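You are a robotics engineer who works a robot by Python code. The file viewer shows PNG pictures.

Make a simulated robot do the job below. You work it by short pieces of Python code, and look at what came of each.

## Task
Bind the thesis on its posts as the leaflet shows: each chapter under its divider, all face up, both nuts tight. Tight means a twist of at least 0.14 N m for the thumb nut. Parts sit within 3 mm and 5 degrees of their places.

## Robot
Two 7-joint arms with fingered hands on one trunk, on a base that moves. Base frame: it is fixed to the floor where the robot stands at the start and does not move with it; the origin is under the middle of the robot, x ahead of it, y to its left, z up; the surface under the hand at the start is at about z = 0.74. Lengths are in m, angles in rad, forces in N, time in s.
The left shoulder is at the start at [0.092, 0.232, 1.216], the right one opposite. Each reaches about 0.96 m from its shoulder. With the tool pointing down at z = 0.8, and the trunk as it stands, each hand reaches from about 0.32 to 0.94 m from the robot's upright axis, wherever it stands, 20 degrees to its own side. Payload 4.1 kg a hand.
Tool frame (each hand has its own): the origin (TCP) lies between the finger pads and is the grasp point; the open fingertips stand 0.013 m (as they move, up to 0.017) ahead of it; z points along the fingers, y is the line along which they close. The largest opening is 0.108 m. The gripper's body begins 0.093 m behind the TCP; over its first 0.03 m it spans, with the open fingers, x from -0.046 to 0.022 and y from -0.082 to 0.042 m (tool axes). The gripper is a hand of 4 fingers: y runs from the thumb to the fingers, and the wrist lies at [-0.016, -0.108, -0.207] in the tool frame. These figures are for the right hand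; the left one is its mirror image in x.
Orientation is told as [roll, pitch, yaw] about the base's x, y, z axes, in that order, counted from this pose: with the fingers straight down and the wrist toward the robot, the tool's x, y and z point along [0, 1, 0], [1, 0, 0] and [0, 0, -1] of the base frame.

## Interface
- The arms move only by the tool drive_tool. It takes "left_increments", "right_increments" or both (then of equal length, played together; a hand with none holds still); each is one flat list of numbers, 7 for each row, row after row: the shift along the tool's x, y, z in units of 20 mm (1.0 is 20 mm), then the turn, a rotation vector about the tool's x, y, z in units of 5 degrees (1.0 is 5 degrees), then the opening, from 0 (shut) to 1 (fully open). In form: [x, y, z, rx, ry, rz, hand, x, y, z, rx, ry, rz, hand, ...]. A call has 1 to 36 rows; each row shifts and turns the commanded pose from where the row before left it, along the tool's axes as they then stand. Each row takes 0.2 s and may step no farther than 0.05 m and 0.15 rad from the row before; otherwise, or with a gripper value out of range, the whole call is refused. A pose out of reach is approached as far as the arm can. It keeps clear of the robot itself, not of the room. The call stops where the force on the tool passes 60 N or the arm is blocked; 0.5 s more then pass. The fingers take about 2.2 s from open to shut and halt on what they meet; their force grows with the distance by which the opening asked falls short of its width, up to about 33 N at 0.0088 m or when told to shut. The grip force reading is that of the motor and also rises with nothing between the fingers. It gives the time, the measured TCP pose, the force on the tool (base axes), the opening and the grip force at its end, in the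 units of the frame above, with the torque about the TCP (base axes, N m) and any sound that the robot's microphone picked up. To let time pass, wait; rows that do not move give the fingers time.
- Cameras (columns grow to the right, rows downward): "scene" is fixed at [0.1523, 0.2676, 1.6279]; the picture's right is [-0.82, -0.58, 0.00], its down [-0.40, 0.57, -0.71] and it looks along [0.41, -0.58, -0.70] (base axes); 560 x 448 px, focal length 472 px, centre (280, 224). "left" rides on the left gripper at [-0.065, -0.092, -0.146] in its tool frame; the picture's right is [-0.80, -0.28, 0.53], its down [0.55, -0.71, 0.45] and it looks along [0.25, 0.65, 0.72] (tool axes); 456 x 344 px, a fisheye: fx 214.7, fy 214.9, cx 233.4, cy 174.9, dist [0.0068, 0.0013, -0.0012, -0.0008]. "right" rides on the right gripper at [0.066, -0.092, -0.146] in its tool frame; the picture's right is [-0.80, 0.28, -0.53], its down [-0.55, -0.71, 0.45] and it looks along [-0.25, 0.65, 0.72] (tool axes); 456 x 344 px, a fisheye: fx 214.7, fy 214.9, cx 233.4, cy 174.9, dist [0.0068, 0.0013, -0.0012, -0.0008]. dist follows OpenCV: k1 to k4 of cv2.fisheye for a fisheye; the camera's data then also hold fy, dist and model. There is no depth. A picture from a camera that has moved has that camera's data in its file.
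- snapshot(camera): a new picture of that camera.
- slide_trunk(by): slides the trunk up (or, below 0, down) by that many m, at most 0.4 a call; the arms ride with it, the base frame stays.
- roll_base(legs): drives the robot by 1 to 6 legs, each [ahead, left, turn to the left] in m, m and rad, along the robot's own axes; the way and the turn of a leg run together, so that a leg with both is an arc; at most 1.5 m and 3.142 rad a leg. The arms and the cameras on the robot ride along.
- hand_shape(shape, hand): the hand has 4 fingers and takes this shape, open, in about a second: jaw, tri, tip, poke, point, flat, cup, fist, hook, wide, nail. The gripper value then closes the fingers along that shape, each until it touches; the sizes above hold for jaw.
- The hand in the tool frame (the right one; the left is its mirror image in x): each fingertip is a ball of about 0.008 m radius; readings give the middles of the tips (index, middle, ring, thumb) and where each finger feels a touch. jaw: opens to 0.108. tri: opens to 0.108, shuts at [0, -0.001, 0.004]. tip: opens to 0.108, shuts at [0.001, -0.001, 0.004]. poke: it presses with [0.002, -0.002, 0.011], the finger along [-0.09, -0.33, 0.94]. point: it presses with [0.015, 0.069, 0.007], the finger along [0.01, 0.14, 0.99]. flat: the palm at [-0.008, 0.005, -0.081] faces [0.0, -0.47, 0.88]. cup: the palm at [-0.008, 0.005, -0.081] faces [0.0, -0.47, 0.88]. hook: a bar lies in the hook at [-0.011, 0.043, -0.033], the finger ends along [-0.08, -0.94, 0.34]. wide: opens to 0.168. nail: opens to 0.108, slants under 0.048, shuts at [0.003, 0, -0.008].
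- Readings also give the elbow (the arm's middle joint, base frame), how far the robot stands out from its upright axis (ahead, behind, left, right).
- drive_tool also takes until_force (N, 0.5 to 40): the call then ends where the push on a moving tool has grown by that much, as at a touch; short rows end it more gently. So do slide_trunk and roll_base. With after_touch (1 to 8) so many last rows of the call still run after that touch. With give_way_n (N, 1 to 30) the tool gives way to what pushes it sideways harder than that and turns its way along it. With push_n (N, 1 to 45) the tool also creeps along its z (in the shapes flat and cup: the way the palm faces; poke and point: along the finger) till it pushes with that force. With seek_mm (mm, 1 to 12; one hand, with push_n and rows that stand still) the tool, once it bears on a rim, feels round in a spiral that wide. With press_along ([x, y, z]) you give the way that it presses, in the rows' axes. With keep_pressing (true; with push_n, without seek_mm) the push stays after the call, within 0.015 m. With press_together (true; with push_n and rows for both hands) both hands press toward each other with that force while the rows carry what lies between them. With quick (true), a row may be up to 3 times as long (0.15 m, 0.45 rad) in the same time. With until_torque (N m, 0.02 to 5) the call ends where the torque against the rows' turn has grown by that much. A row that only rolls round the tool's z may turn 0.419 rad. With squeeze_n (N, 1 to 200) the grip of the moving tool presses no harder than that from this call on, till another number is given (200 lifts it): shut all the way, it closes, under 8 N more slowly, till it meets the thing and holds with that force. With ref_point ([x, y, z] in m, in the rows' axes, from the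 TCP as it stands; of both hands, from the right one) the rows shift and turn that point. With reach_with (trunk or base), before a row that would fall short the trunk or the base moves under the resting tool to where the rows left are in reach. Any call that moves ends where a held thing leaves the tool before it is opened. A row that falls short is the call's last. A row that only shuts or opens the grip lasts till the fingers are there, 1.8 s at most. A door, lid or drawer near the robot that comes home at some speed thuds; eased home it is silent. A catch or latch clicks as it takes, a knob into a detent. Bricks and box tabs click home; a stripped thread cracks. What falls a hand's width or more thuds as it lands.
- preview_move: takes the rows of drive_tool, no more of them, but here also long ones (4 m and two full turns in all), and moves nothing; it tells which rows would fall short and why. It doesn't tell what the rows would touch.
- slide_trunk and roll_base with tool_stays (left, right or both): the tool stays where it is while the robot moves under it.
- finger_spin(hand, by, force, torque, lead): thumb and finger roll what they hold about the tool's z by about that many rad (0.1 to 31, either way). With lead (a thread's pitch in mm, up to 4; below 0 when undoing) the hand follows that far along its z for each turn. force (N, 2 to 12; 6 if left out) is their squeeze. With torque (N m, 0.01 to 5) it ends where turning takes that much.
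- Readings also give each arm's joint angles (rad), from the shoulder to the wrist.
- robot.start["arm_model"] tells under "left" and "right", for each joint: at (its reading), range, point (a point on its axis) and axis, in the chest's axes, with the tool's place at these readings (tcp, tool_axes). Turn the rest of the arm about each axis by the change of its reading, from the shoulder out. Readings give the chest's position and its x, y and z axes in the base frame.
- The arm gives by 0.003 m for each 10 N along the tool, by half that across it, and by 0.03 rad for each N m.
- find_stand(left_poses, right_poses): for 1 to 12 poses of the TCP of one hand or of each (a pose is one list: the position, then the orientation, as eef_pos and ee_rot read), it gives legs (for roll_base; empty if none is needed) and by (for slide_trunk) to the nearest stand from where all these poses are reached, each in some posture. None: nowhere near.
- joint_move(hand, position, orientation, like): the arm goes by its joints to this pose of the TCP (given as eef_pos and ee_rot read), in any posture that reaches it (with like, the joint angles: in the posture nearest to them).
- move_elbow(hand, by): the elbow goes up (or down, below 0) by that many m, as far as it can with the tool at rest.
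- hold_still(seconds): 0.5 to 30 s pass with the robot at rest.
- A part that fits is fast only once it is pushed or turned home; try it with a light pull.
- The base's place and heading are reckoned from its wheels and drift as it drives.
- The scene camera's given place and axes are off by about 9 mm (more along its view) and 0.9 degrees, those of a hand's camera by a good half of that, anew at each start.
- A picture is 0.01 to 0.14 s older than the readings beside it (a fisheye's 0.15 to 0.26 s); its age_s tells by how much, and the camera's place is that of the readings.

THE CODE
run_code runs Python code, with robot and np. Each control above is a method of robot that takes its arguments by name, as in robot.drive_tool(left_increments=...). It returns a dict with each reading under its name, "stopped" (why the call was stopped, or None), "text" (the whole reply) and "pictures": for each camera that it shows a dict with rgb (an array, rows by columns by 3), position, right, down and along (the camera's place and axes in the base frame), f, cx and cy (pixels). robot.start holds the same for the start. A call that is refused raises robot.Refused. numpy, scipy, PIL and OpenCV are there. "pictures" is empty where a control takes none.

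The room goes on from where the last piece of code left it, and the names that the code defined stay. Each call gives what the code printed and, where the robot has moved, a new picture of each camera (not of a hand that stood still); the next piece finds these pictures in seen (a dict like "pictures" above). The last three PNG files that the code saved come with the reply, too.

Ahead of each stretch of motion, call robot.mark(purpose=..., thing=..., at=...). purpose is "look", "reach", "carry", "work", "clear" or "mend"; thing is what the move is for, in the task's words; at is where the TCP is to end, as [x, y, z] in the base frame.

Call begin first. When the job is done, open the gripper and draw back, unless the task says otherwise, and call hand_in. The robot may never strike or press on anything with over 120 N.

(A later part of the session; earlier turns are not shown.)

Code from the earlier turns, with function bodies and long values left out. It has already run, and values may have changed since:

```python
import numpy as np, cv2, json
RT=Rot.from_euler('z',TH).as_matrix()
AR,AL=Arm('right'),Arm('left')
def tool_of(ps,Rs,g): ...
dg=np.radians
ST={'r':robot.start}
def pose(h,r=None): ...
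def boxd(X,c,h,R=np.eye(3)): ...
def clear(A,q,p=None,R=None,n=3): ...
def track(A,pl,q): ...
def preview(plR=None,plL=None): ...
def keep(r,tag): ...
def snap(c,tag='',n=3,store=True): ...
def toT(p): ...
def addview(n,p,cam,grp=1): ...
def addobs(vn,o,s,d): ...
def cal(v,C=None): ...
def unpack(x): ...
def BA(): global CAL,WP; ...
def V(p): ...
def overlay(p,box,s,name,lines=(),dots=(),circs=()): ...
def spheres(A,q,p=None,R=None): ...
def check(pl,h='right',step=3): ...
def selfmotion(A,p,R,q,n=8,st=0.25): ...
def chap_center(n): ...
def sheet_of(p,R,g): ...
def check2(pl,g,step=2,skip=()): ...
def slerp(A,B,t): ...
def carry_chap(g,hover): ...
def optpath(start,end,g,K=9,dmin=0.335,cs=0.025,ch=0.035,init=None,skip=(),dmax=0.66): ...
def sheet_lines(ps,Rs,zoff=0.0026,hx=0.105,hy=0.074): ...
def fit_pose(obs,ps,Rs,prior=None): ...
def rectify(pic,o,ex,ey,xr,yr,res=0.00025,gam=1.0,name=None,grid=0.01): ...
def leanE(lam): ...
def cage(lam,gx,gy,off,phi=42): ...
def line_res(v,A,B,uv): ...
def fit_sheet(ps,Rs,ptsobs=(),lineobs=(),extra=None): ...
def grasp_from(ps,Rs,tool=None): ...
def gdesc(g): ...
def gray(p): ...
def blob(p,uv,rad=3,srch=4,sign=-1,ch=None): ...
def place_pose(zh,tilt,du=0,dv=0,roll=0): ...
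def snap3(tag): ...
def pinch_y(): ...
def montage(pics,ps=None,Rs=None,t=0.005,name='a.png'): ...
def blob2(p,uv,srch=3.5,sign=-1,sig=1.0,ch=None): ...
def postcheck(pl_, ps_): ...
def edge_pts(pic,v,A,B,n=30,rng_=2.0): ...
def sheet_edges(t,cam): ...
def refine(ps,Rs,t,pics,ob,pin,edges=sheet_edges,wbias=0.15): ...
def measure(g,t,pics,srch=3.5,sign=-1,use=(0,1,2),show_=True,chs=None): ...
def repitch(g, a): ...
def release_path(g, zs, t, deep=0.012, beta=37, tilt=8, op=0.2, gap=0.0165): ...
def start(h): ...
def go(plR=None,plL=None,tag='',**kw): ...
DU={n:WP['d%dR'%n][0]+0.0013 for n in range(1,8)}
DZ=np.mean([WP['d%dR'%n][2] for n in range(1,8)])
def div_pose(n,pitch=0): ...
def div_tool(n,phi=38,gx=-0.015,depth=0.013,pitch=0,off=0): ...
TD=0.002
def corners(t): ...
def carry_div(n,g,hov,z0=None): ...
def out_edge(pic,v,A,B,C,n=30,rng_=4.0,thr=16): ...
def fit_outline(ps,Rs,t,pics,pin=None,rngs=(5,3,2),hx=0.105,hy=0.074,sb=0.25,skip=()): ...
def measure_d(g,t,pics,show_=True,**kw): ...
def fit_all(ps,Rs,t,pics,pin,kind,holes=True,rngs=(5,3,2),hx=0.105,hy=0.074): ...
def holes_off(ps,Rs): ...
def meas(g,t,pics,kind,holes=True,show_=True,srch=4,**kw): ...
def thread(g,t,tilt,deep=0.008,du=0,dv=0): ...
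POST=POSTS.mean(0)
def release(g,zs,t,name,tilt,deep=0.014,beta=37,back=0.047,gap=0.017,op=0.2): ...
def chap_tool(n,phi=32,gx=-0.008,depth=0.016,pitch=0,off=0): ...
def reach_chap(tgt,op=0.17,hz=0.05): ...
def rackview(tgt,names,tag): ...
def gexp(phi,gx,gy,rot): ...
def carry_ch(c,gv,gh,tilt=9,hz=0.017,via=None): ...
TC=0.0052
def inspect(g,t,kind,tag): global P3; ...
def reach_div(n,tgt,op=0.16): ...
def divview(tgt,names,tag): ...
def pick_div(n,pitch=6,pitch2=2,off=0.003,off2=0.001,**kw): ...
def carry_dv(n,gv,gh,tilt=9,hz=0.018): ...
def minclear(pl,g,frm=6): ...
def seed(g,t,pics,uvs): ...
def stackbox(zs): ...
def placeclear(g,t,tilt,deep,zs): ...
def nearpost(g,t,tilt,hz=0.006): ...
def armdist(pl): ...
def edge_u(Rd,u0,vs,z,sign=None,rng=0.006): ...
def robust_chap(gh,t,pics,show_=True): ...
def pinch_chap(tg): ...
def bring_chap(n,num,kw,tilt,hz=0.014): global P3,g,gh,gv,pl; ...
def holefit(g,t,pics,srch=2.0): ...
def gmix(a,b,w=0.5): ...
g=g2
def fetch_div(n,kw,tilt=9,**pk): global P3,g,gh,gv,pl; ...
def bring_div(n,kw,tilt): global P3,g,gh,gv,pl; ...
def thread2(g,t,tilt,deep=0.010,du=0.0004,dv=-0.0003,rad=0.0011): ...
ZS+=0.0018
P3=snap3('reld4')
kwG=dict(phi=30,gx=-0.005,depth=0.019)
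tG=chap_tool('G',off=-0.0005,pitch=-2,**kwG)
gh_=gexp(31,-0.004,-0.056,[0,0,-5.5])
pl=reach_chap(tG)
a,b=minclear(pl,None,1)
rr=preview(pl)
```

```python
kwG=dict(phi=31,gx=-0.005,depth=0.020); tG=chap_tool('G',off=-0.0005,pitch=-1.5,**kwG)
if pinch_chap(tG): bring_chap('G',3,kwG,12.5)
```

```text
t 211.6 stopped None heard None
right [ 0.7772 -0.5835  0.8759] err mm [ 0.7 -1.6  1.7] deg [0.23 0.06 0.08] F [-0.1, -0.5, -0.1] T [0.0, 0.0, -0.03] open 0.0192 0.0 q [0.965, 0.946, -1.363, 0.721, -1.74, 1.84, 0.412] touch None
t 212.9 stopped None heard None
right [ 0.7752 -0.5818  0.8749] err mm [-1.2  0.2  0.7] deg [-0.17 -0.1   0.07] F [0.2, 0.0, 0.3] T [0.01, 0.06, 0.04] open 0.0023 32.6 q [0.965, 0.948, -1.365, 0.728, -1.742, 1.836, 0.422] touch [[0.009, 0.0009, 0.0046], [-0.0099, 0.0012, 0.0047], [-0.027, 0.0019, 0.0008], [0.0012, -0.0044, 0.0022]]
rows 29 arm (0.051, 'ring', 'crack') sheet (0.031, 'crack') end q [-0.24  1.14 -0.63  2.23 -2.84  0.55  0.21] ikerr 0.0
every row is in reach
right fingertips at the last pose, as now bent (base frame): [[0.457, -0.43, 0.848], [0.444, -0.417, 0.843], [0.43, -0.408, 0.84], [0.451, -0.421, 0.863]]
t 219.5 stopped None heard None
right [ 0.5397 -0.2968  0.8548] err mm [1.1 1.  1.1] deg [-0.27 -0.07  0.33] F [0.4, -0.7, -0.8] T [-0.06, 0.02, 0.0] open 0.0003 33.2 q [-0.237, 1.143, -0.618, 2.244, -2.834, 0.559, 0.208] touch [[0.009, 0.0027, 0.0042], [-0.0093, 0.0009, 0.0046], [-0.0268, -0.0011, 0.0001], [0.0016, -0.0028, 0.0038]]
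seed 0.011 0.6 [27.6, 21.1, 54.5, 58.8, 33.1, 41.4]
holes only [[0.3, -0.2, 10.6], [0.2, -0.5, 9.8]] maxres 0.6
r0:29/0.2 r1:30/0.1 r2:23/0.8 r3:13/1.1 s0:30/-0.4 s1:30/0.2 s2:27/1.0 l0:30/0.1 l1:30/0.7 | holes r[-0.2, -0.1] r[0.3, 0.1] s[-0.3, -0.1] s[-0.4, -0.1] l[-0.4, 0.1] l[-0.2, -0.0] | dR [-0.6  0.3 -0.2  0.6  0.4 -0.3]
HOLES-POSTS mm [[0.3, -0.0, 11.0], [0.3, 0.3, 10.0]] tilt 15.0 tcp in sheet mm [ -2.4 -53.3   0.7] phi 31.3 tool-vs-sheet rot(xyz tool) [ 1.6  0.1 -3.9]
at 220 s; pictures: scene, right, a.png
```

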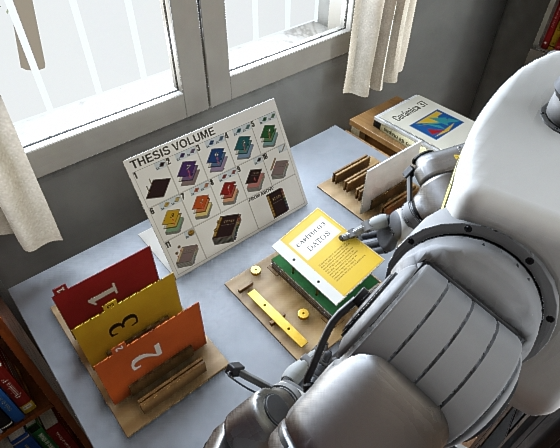

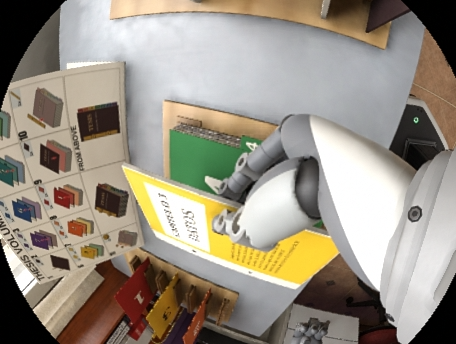

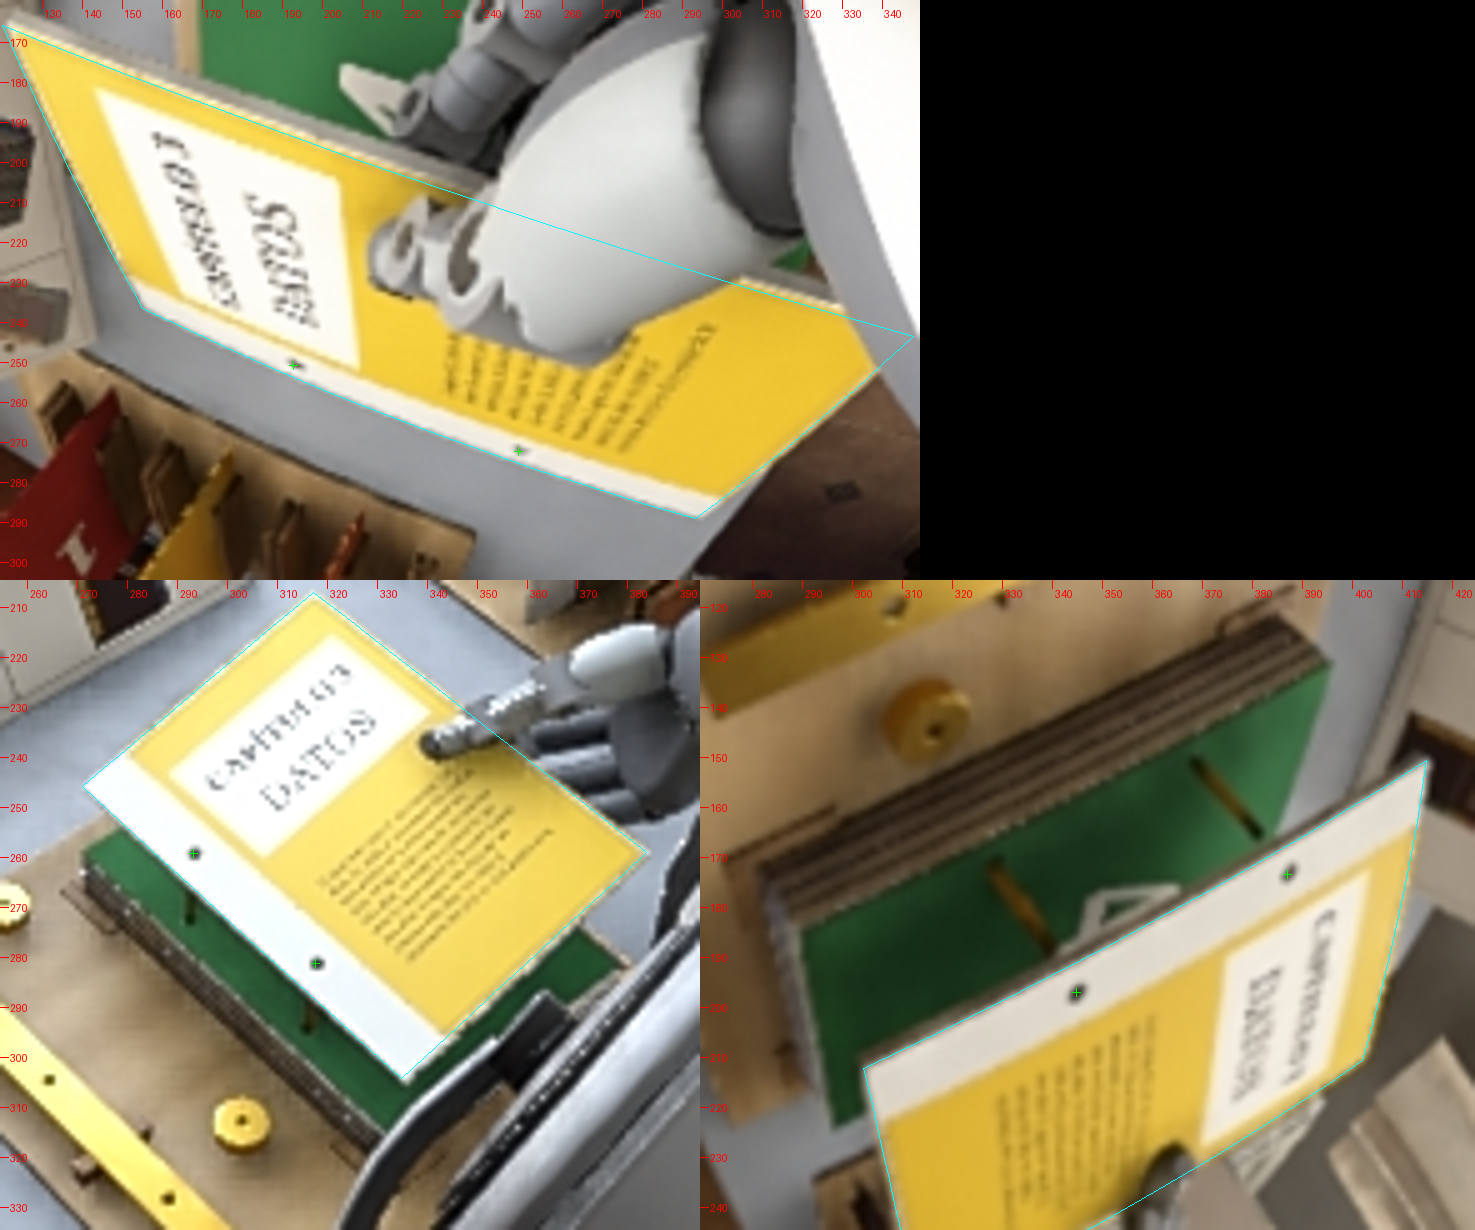

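```python
for tl in (12,13): print(tl,placeclear(g,TC,tl,0.011,ZS))
r=thread2(g,TC,12.5,deep=0.011,du=0.0008,dv=-0.0003); g3=inspect(g,TC,'chap','thr3')
```

```text
12 ([(0.0065, 'pipR'), (0.0085, 'pipM')], [(0.033, 'pipM', 'board'), (0.033, 'pipR', 'board')], array([-0.25,  1.1 , -0.62,  2.12, -2.73,  0.42,  0.08]))
13 ([(0.0089, 'pipR'), (0.0109, 'pipM')], [(0.035, 'pipM', 'board'), (0.035, 'pipR', 'board')], array([-0.25,  1.1 , -0.61,  2.13, -2.74,  0.45,  0.08]))
t 222.4 stopped None heard None
right [ 0.5428 -0.2999  0.8298] err mm [ 1.7 -1.5 -1.3] deg [ 0.51  0.1  -0.37] F [-1.3, 1.2, -1.4] T [0.01, -0.03, 0.0] open 0.0003 33.0 q [-0.314, 1.047, -0.543, 2.1, -2.637, 0.426, -0.066] touch [[0.0092, 0.0023, 0.0038], [-0.0063, 0.001, 0.0034], [-0.0273, 0.0003, 0.0001], [0.0012, -0.0027, 0.0026]]
r0:30/0.1 r1:30/-0.1 r2:25/0.1 r3:14/0.3 s0:30/0.1 s1:30/0.1 s2:30/1.0 l0:30/0.5 l1:30/0.6 | holes  | dR [ 0.2  0.2  0.2  0.4  0.4 -0.9]
HOLES-POSTS mm [[2.8, -2.3, -8.3], [2.7, -2.2, -8.6]] tilt 11.8 tcp in sheet mm [ -2.4 -52.5   1.1] phi 31.5 tool-vs-sheet rot(xyz tool) [ 1.2  0.  -3.7]
at 222 s; pictures: scene, right, left, a.png
```

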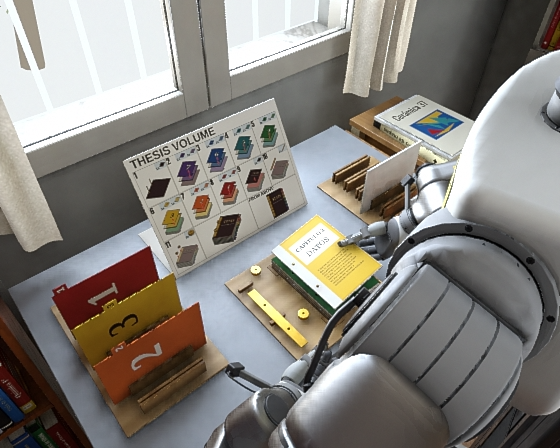

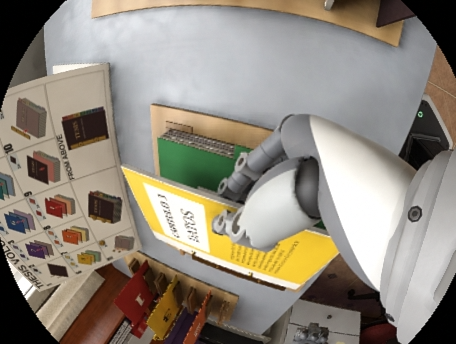

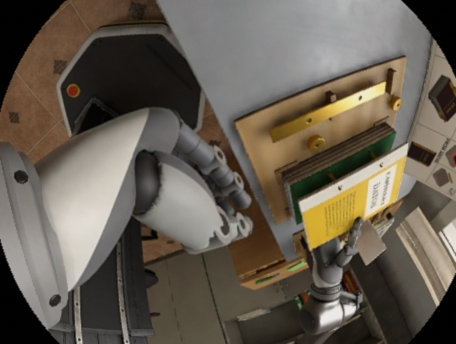

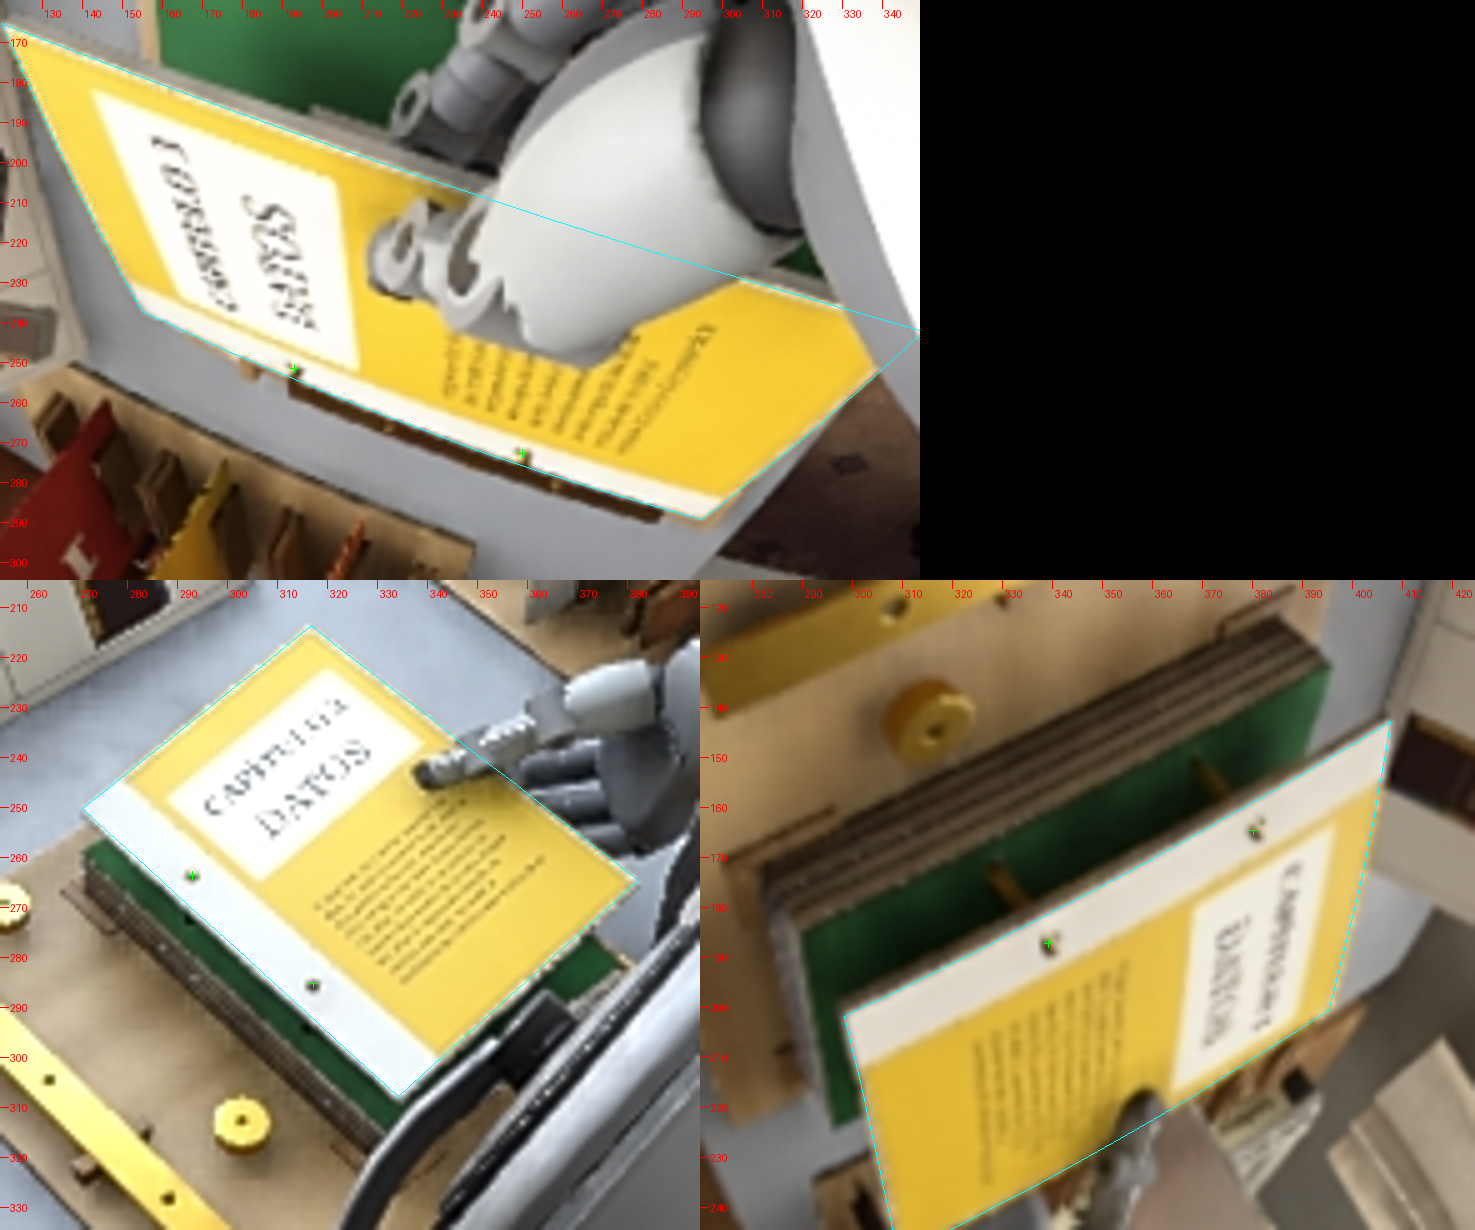

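```python
r=release(g,ZS,TC,'chapter 3',12.5,deep=0.012,back=0.046,gap=0.019); ZS+=0.0046
P3=snap3('rel3'); montage(P3,*place_pose(ZS-TC/2,0),TC)
```

```text
t 224.9 stopped None heard None
right [ 0.5481 -0.295   0.8135] err mm [-0.2 -0.9  0.7] deg [-0.09 -0.15  0.26] F [-0.5, -0.1, -0.6] T [-0.02, 0.01, 0.0] open 0.0234 0.1 q [-0.059, 0.965, -0.555, 2.143, -2.407, 1.194, -0.014] touch [None, None, [-0.0278, 0.0135, -0.0016], None]
t 226.4 stopped None heard None
right [ 0.5483 -0.3433  0.83  ] err mm [-0.  -0.2 -2.8] deg [-0.12 -0.09 -0.33] F [0.6, -0.1, -0.2] T [0.0, -0.01, -0.02] open 0.0233 0.0 q [-0.134, 1.107, -0.487, 2.161, -2.299, 1.098, -0.054] touch None
at 226 s; pictures: scene, right, a.png
```

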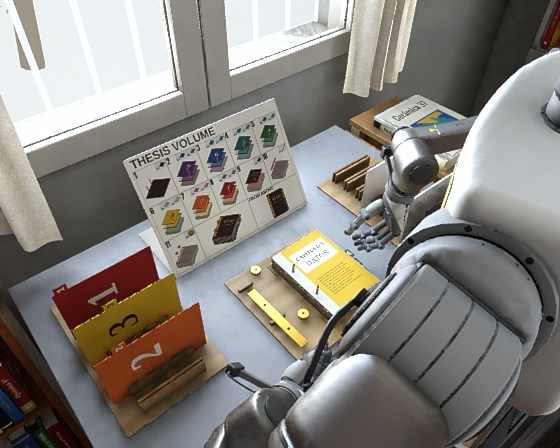

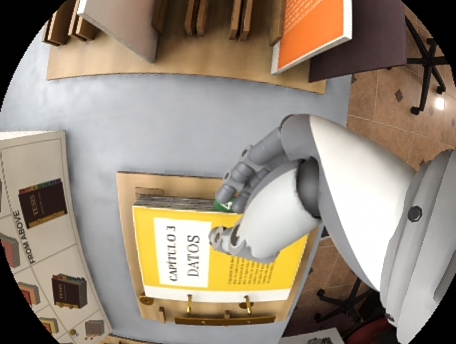

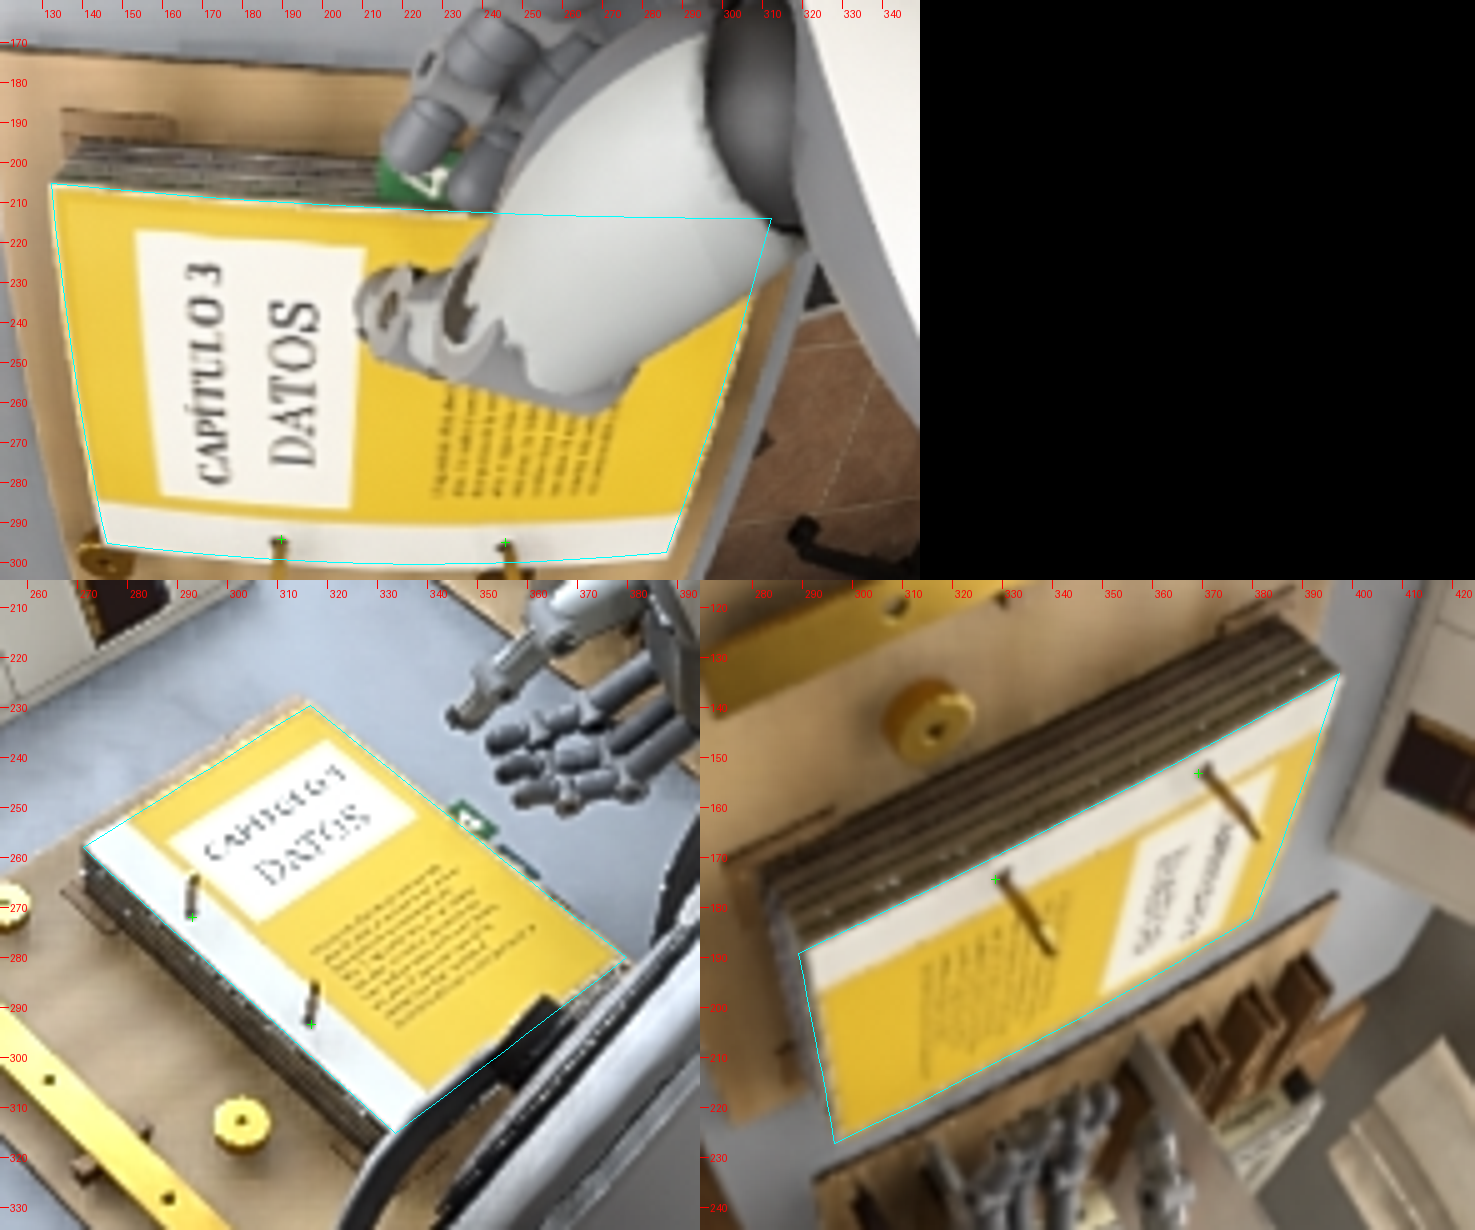

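```python
kw3=dict(phi=32,gx=-0.028,depth=0.013); t=div_tool(3,pitch=3,off=0.001,**kw3); pl=reach_div(3,t)
a,b=minclear(pl,None,1); rr=preview(pl+[(*t,0.16)])
if a>0.015 and 'every row' in rr['text']:
    robot.mark(purpose='reach',thing='divider 3',at=list(RT@t[0]))
    r=go(pl); Rd=divview(t,[2,1,3],'hd3'); print(edge_u(Rd,DU[3],[0.066,0.165,0.22,0.235,0.25],DZ),edge_u(Rd,DU[1],[0.16,0.18,0.2,0.22],DZ))
```

```text
rows 20 arm (0.02, 'pipR', 'drack') sheet None end q [ 1.17  0.32 -1.36  1.61 -2.81  1.21 -0.99] ikerr 0.0
every row is in reach
right fingertips at the last pose, as now bent (base frame): [[0.702, -0.032, 0.886], [0.699, -0.047, 0.876], [0.696, -0.063, 0.87], [0.664, -0.03, 0.88]]
t 231.3 stopped None heard None
right [0.6722 0.1385 0.928 ] err mm [0.7 2.3 1.8] deg [ 0.09  0.08 -0.13] F [0.4, 0.7, 0.0] T [0.04, 0.01, -0.04] open 0.016 0.1 q [1.066, 0.312, -1.241, 1.635, -2.868, 1.257, -1.101] touch None
[0.6717, 0.6745, 0.6731, 0.6751, 0.6755] [0.768, 0.768, 0.7676, 0.7678]
at 231 s; pictures: scene, right, left, b.png
```

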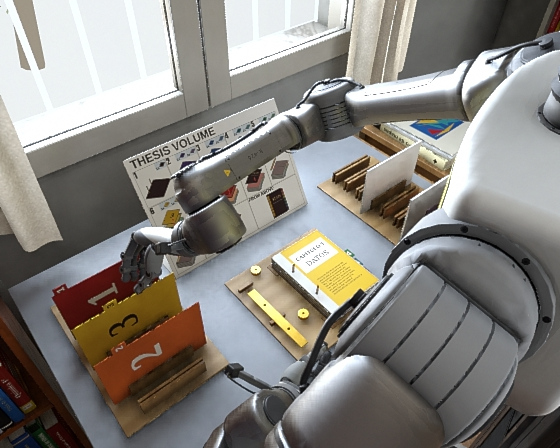

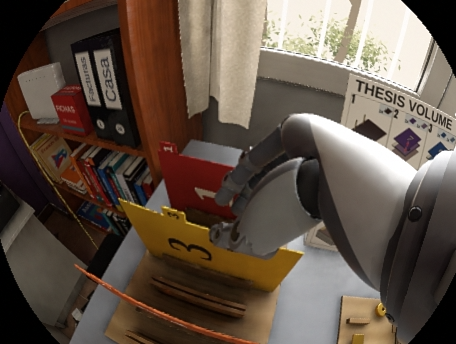

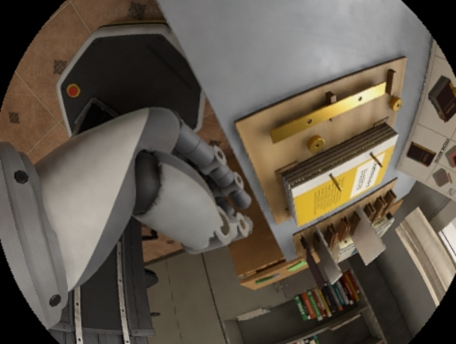

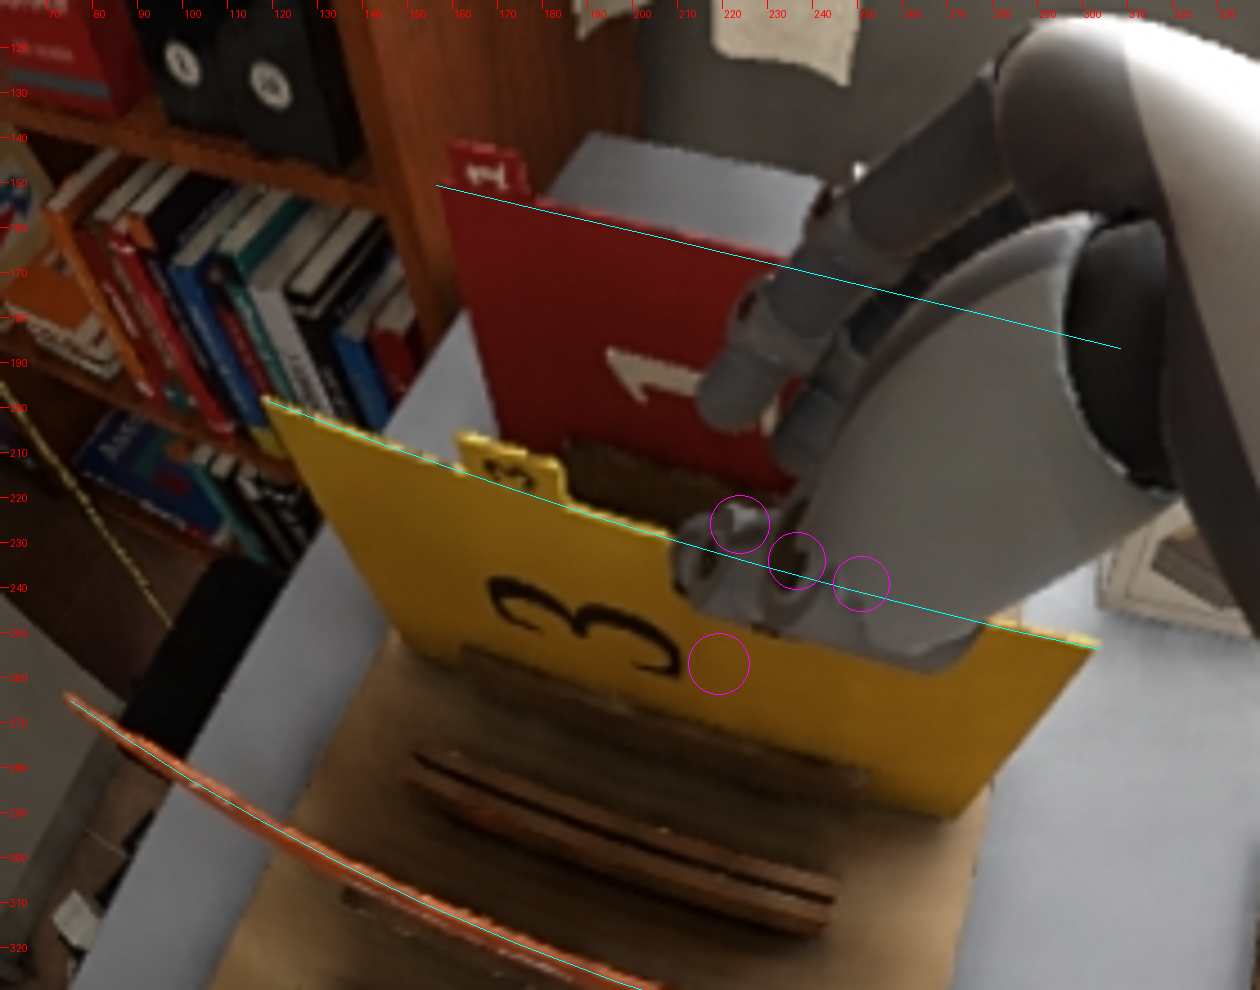

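```python
DU[3]=0.6735; DU[1]=0.7662
fetch_div(3,kw3,tilt=14,pitch=3,pitch2=2,off=0.001,off2=0.0005)
```

```text
t 233.6 stopped None heard None
right [0.6709 0.1355 0.8821] err mm [-1.3 -0.7  0.9] deg [ 0.09  0.08 -0.13] F [0.3, 0.0, 0.3] T [0.03, 0.02, 0.0] open 0.016 0.1 q [1.148, 0.291, -1.442, 1.553, -2.868, 1.157, -0.906] touch None
t 234.9 stopped None heard None
right [0.673  0.1376 0.881 ] err mm [ 0.4  1.4 -0.2] deg [-0.2  -0.18  0.38] F [-0.5, 0.1, 0.3] T [-0.03, -0.04, 0.06] open 0.0 32.8 q [1.15, 0.295, -1.44, 1.539, -2.847, 1.134, -0.922] touch [[0.0083, 0.0013, 0.0037], [-0.0105, 0.0015, 0.0028], [-0.0273, 0.0015, 0.0003], [0.0015, -0.0011, 0.0032]]
[[0.0087, 0.0055, 0.0037], [-0.0095, 0.0063, 0.0031], [-0.0265, 0.0062, 0.0009], [0.0015, -0.0064, 0.003]]
rows 27 arm (0.064, 'palm', 'crack') sheet (0.019, 'drack') end q [-0.42  1.03 -0.44  2.31 -2.83  0.68  0.02] ikerr 0.0
every row is in reach
right fingertips at the last pose, as now bent (base frame): [[0.428, -0.43, 0.854], [0.414, -0.417, 0.849], [0.401, -0.407, 0.845], [0.422, -0.42, 0.863]]
t 241.5 stopped None heard None
right [ 0.5136 -0.3042  0.8581] err mm [ 0.  -0.8 -1.1] deg [-0.19  0.26 -0.22] F [0.6, 0.0, 0.1] T [-0.01, 0.04, 0.01] open 0.0 32.9 q [-0.55, 0.836, -0.258, 2.265, -2.634, 0.707, -0.353] touch [[0.0095, 0.0016, 0.0044], [-0.0092, -0.0001, 0.0025], [-0.0271, -0.001, -0.0009], [0.0019, -0.0008, 0.0038]]
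rs:30/0.1 rb:30/0.0 rf:16/-0.0 rt:30/-0.0 ss:28/-0.6 sb:30/0.0 sf:30/-0.7 st:30/-0.6 ls:30/-1.5 lb:30/-0.1 lt:29/-0.0 | holes  | dR [ 0.1 -0.1 -0.  -2.1  0.2  0.3]
HOLES-POSTS mm [[0.4, -1.5, 10.9], [0.3, -2.1, 8.1]] tilt 16.3 tcp in sheet mm [-28.8 -59.9   1.6] phi 33.3 tool-vs-sheet rot(xyz tool) [-1.9 -0.1 -5.1]
rs:29/-0.1 rb:30/0.1 rf:16/-0.1 rt:30/-0.6 ss:28/-0.2 sb:30/0.1 sf:28/-1.0 st:30/-0.8 ls:30/-0.6 lb:30/-0.0 lt:30/-0.4 | holes r[0.8, 0.0] r[0.1, -0.1] s[0.2, -0.3] s[-0.0, -0.0] l[-0.8, -0.4] l[-1.1, -0.6] | dR [ 0.3  0.2 -0.2 -0.7 -0.1  1.2]
HOLES-POSTS mm [[0.2, -1.7, 12.3], [0.1, -2.3, 9.4]] tilt 16.2 tcp in sheet mm [-28.8 -59.2   0.7] phi 33.3 tool-vs-sheet rot(xyz tool) [-2.  -0.1 -5.1]
([(0.007, 'pipR'), (0.0136, 'pipM')], [(0.037, 'pipR', 'board'), (0.038, 'pipM', 'board')], array([-0.53,  0.82, -0.29,  2.16, -2.55,  0.63, -0.42]))
at 242 s; pictures: scene, right, left, a.png
```

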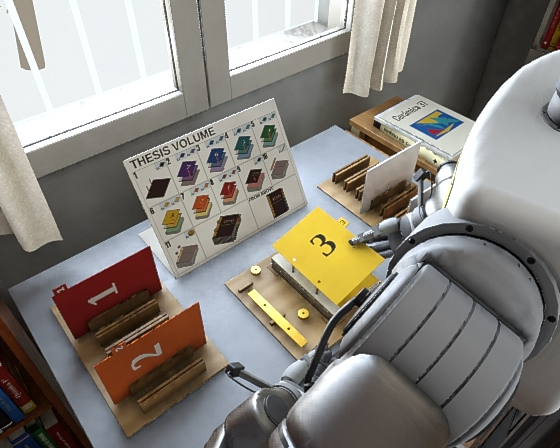

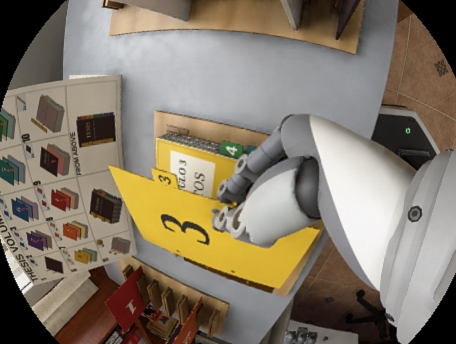

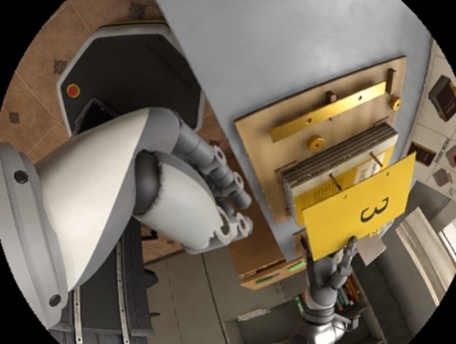

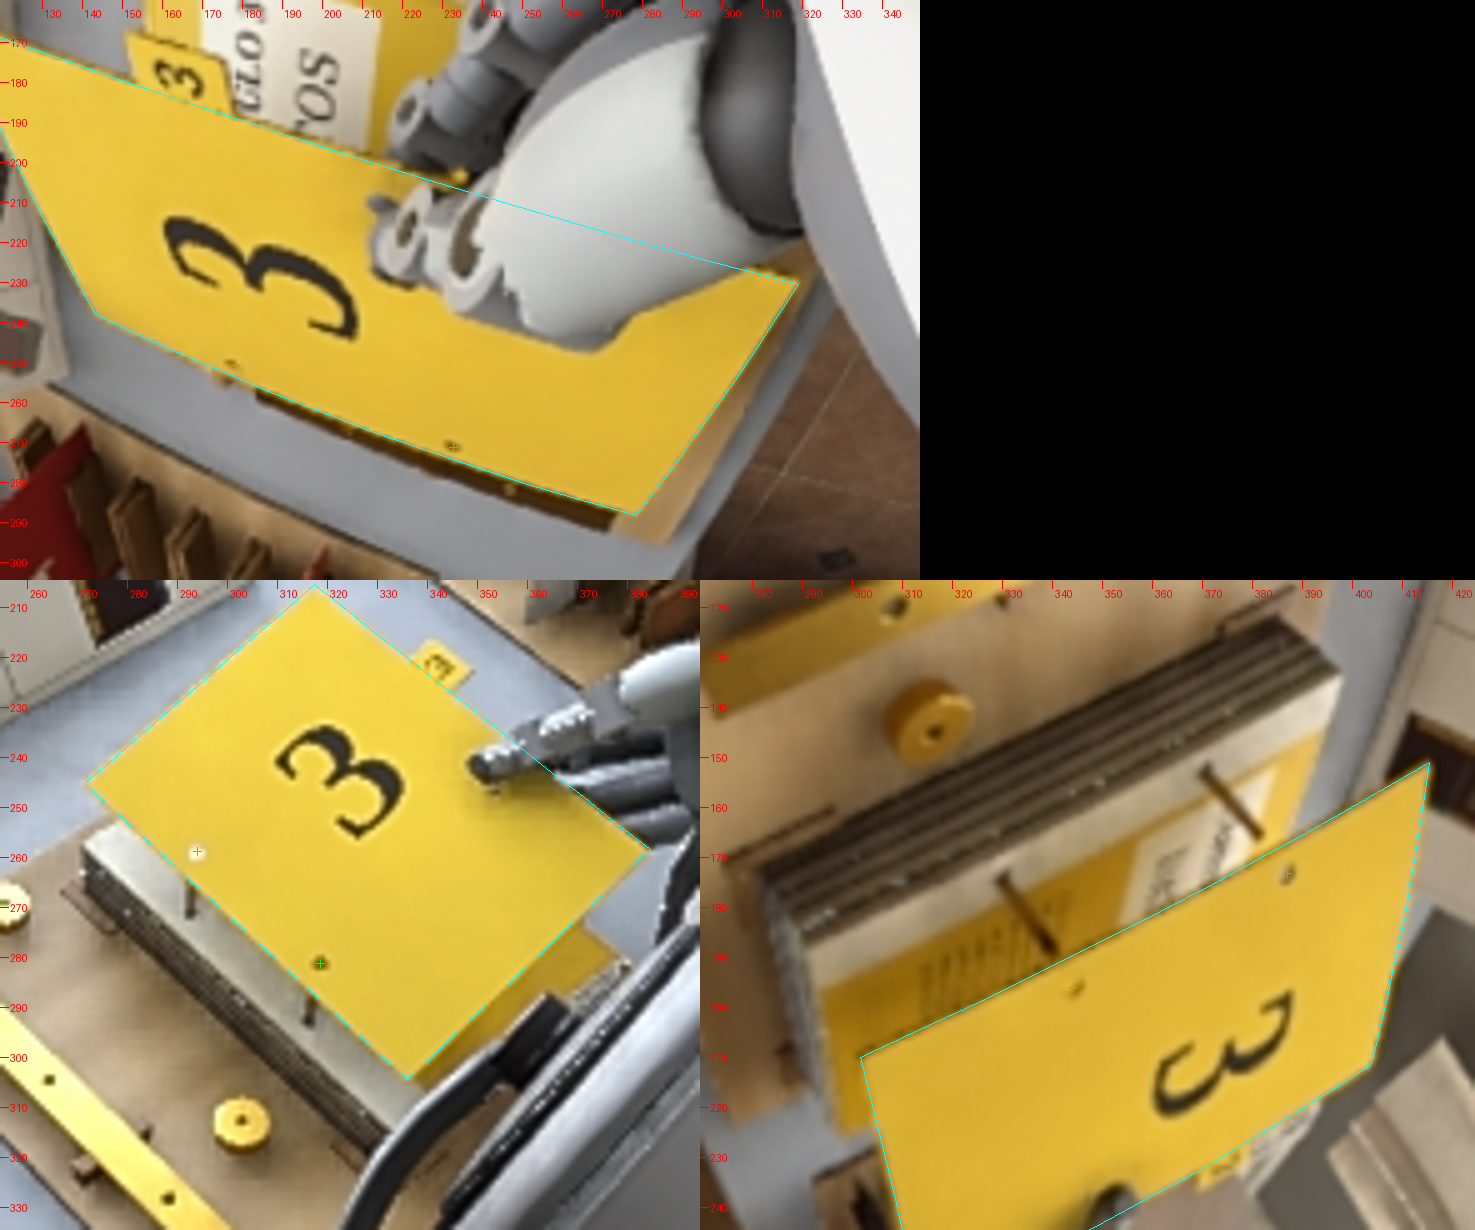

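```python
r=thread2(g,TD,14.5,du=0.0007,dv=-0.0005); g2=inspect(g,TD,'plain','thd3')
```

```text
t 243.8 stopped None heard None
right [ 0.513  -0.305   0.8352] err mm [-1.6 -1.5 -0.6] deg [ 0.4  -0.03 -0.24] F [0.7, -0.4, -0.4] T [-0.04, 0.04, 0.0] open 0.0 33.0 q [-0.529, 0.838, -0.3, 2.185, -2.587, 0.642, -0.365] touch [[0.0085, 0.0028, 0.0041], [-0.0086, -0.0001, 0.0037], [-0.0267, -0.0008, 0.0005], [0.0011, -0.0011, 0.0029]]
rs:28/0.2 rb:30/-0.0 rf:15/0.0 rt:30/-0.2 ss:30/-0.3 sb:30/0.4 sf:28/-0.8 st:30/-1.0 ls:30/-1.1 lb:30/0.0 lt:30/-0.6 | holes  | dR [ 0.6 -0.   0.4  0.8  0.9 -1.5]
HOLES-POSTS mm [[1.6, -1.1, -8.5], [1.5, 0.0, -8.4]] tilt 13.9 tcp in sheet mm [-29.6 -60.8   0.4] phi 32.9 tool-vs-sheet rot(xyz tool) [-2.1 -0.1 -5.4]
at 244 s; pictures: scene, right, a.png
```

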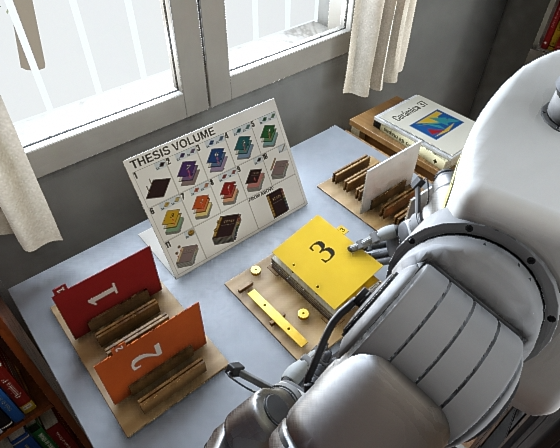

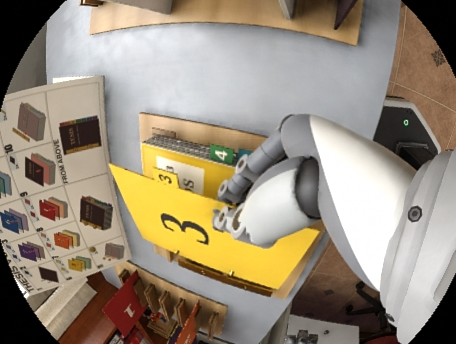

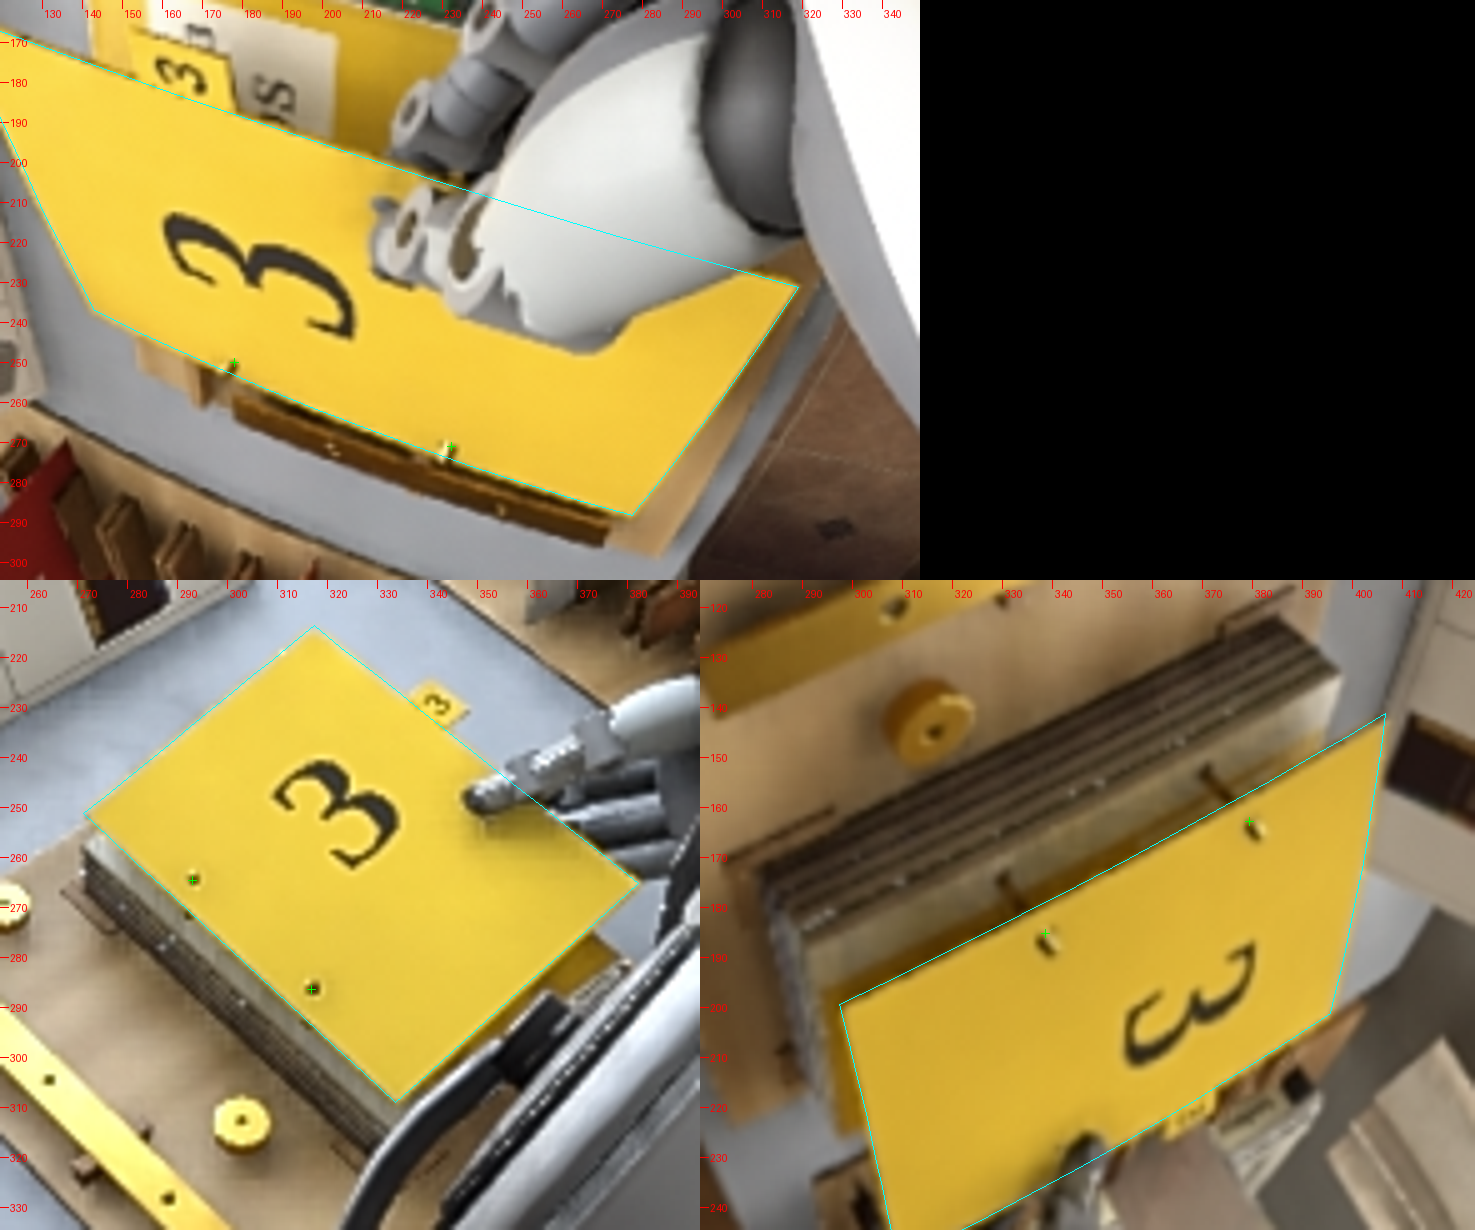

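```python
r=release(g,ZS,TD,'divider 3',14.5,deep=0.012,back=0.046,gap=0.019); ZS+=0.0018
P3=snap3('reld3'); montage(P3,*place_pose(ZS-TD/2,0),TD)
kwA=dict(phi=32,gx=-0.006,depth=0.018); tA=chap_tool('A',off=0.0035,pitch=4,**kwA)
pl=reach_chap(tA,op=0.16); a,b=minclear(pl,None,1); rr=preview(pl+[(*tA,0.16)]); check(pl,step=2)
```

```text
t 246.7 stopped None heard None
right [ 0.5213 -0.3001  0.8165] err mm [ 0.9  0.1 -0.9] deg [-0.14 -0.11  0.24] F [-0.7, 0.7, -0.3] T [0.02, 0.01, 0.02] open 0.0216 0.1 q [-0.279, 0.771, -0.305, 2.208, -2.485, 1.337, -0.197] touch None
t 248.3 stopped None heard None
right [ 0.5208 -0.3503  0.8375] err mm [ 0.4 -1.   0.1] deg [-0.14 -0.11  0.24] F [-0.1, -0.6, -0.6] T [-0.03, -0.03, 0.01] open 0.0216 0.2 q [-0.363, 0.901, -0.206, 2.229, -2.354, 1.264, -0.237] touch None
rows 16 arm (0.034, 'pipI', 'crack') sheet None end q [ 0.39  1.35 -0.93  1.83 -1.69  1.96  1.02] ikerr 0.0
every row is in reach
right fingertips at the last pose, as now bent (base frame): [[0.322, -0.687, 0.878], [0.325, -0.671, 0.868], [0.329, -0.655, 0.863], [0.36, -0.688, 0.871]]
0 [ 0.5256 -0.3503  0.8523] [-0.34  0.93 -0.2   2.24 -2.32  1.28 -0.22] 0.0 [(0.04, 'knI', 'crack'), (0.041, 'palm', 'crack')]
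2 [ 0.5283 -0.3655  0.8877] [-0.26  0.99 -0.18  2.33 -2.27  1.48 -0.01] 0.0 [(0.037, 'knI', 'crack'), (0.055, 'pipI', 'crack')]
4 [ 0.5242 -0.3909  0.9086] [-0.13  1.03 -0.21  2.36 -2.22  1.73  0.25] 0.0 [(0.036, 'pipI', 'crack'), (0.045, 'pipM', 'crack')]
6 [ 0.5202 -0.4178  0.9285] [ 0.    1.08 -0.28  2.34 -2.11  1.92  0.5 ] 0.0 [(0.038, 'pipI', 'crack'), (0.045, 'pipM', 'crack')]
8 [ 0.5161 -0.4479  0.9438] [ 0.14  1.17 -0.42  2.27 -1.96  1.98  0.73] 0.0 [(0.055, 'pipI', 'crack'), (0.056, 'pipM', 'crack')]
10 [ 0.512  -0.4823  0.9524] [ 0.26  1.26 -0.59  2.17 -1.82  1.99  0.9 ] 0.0 [(0.064, 'pipR', 'crack'), (0.068, 'pipM', 'crack')]
12 [ 0.5079 -0.5181  0.9536] [ 0.35  1.32 -0.75  2.05 -1.72  1.99  1.01] 0.0 [(0.065, 'pipR', 'crack'), (0.072, 'pipM', 'crack')]
14 [ 0.5043 -0.5627  0.9356] [ 0.38  1.34 -0.88  1.88 -1.69  1.98  1.03] 0.0 [(0.045, 'pipR', 'crack'), (0.055, 'pipM', 'crack')]
15 [ 0.5035 -0.5751  0.9263] [ 0.39  1.35 -0.93  1.83 -1.69  1.96  1.02] 0.0 [(0.035, 'pipR', 'crack'), (0.046, 'pipM', 'crack')]
at 248 s; pictures: scene, right, a.png
```

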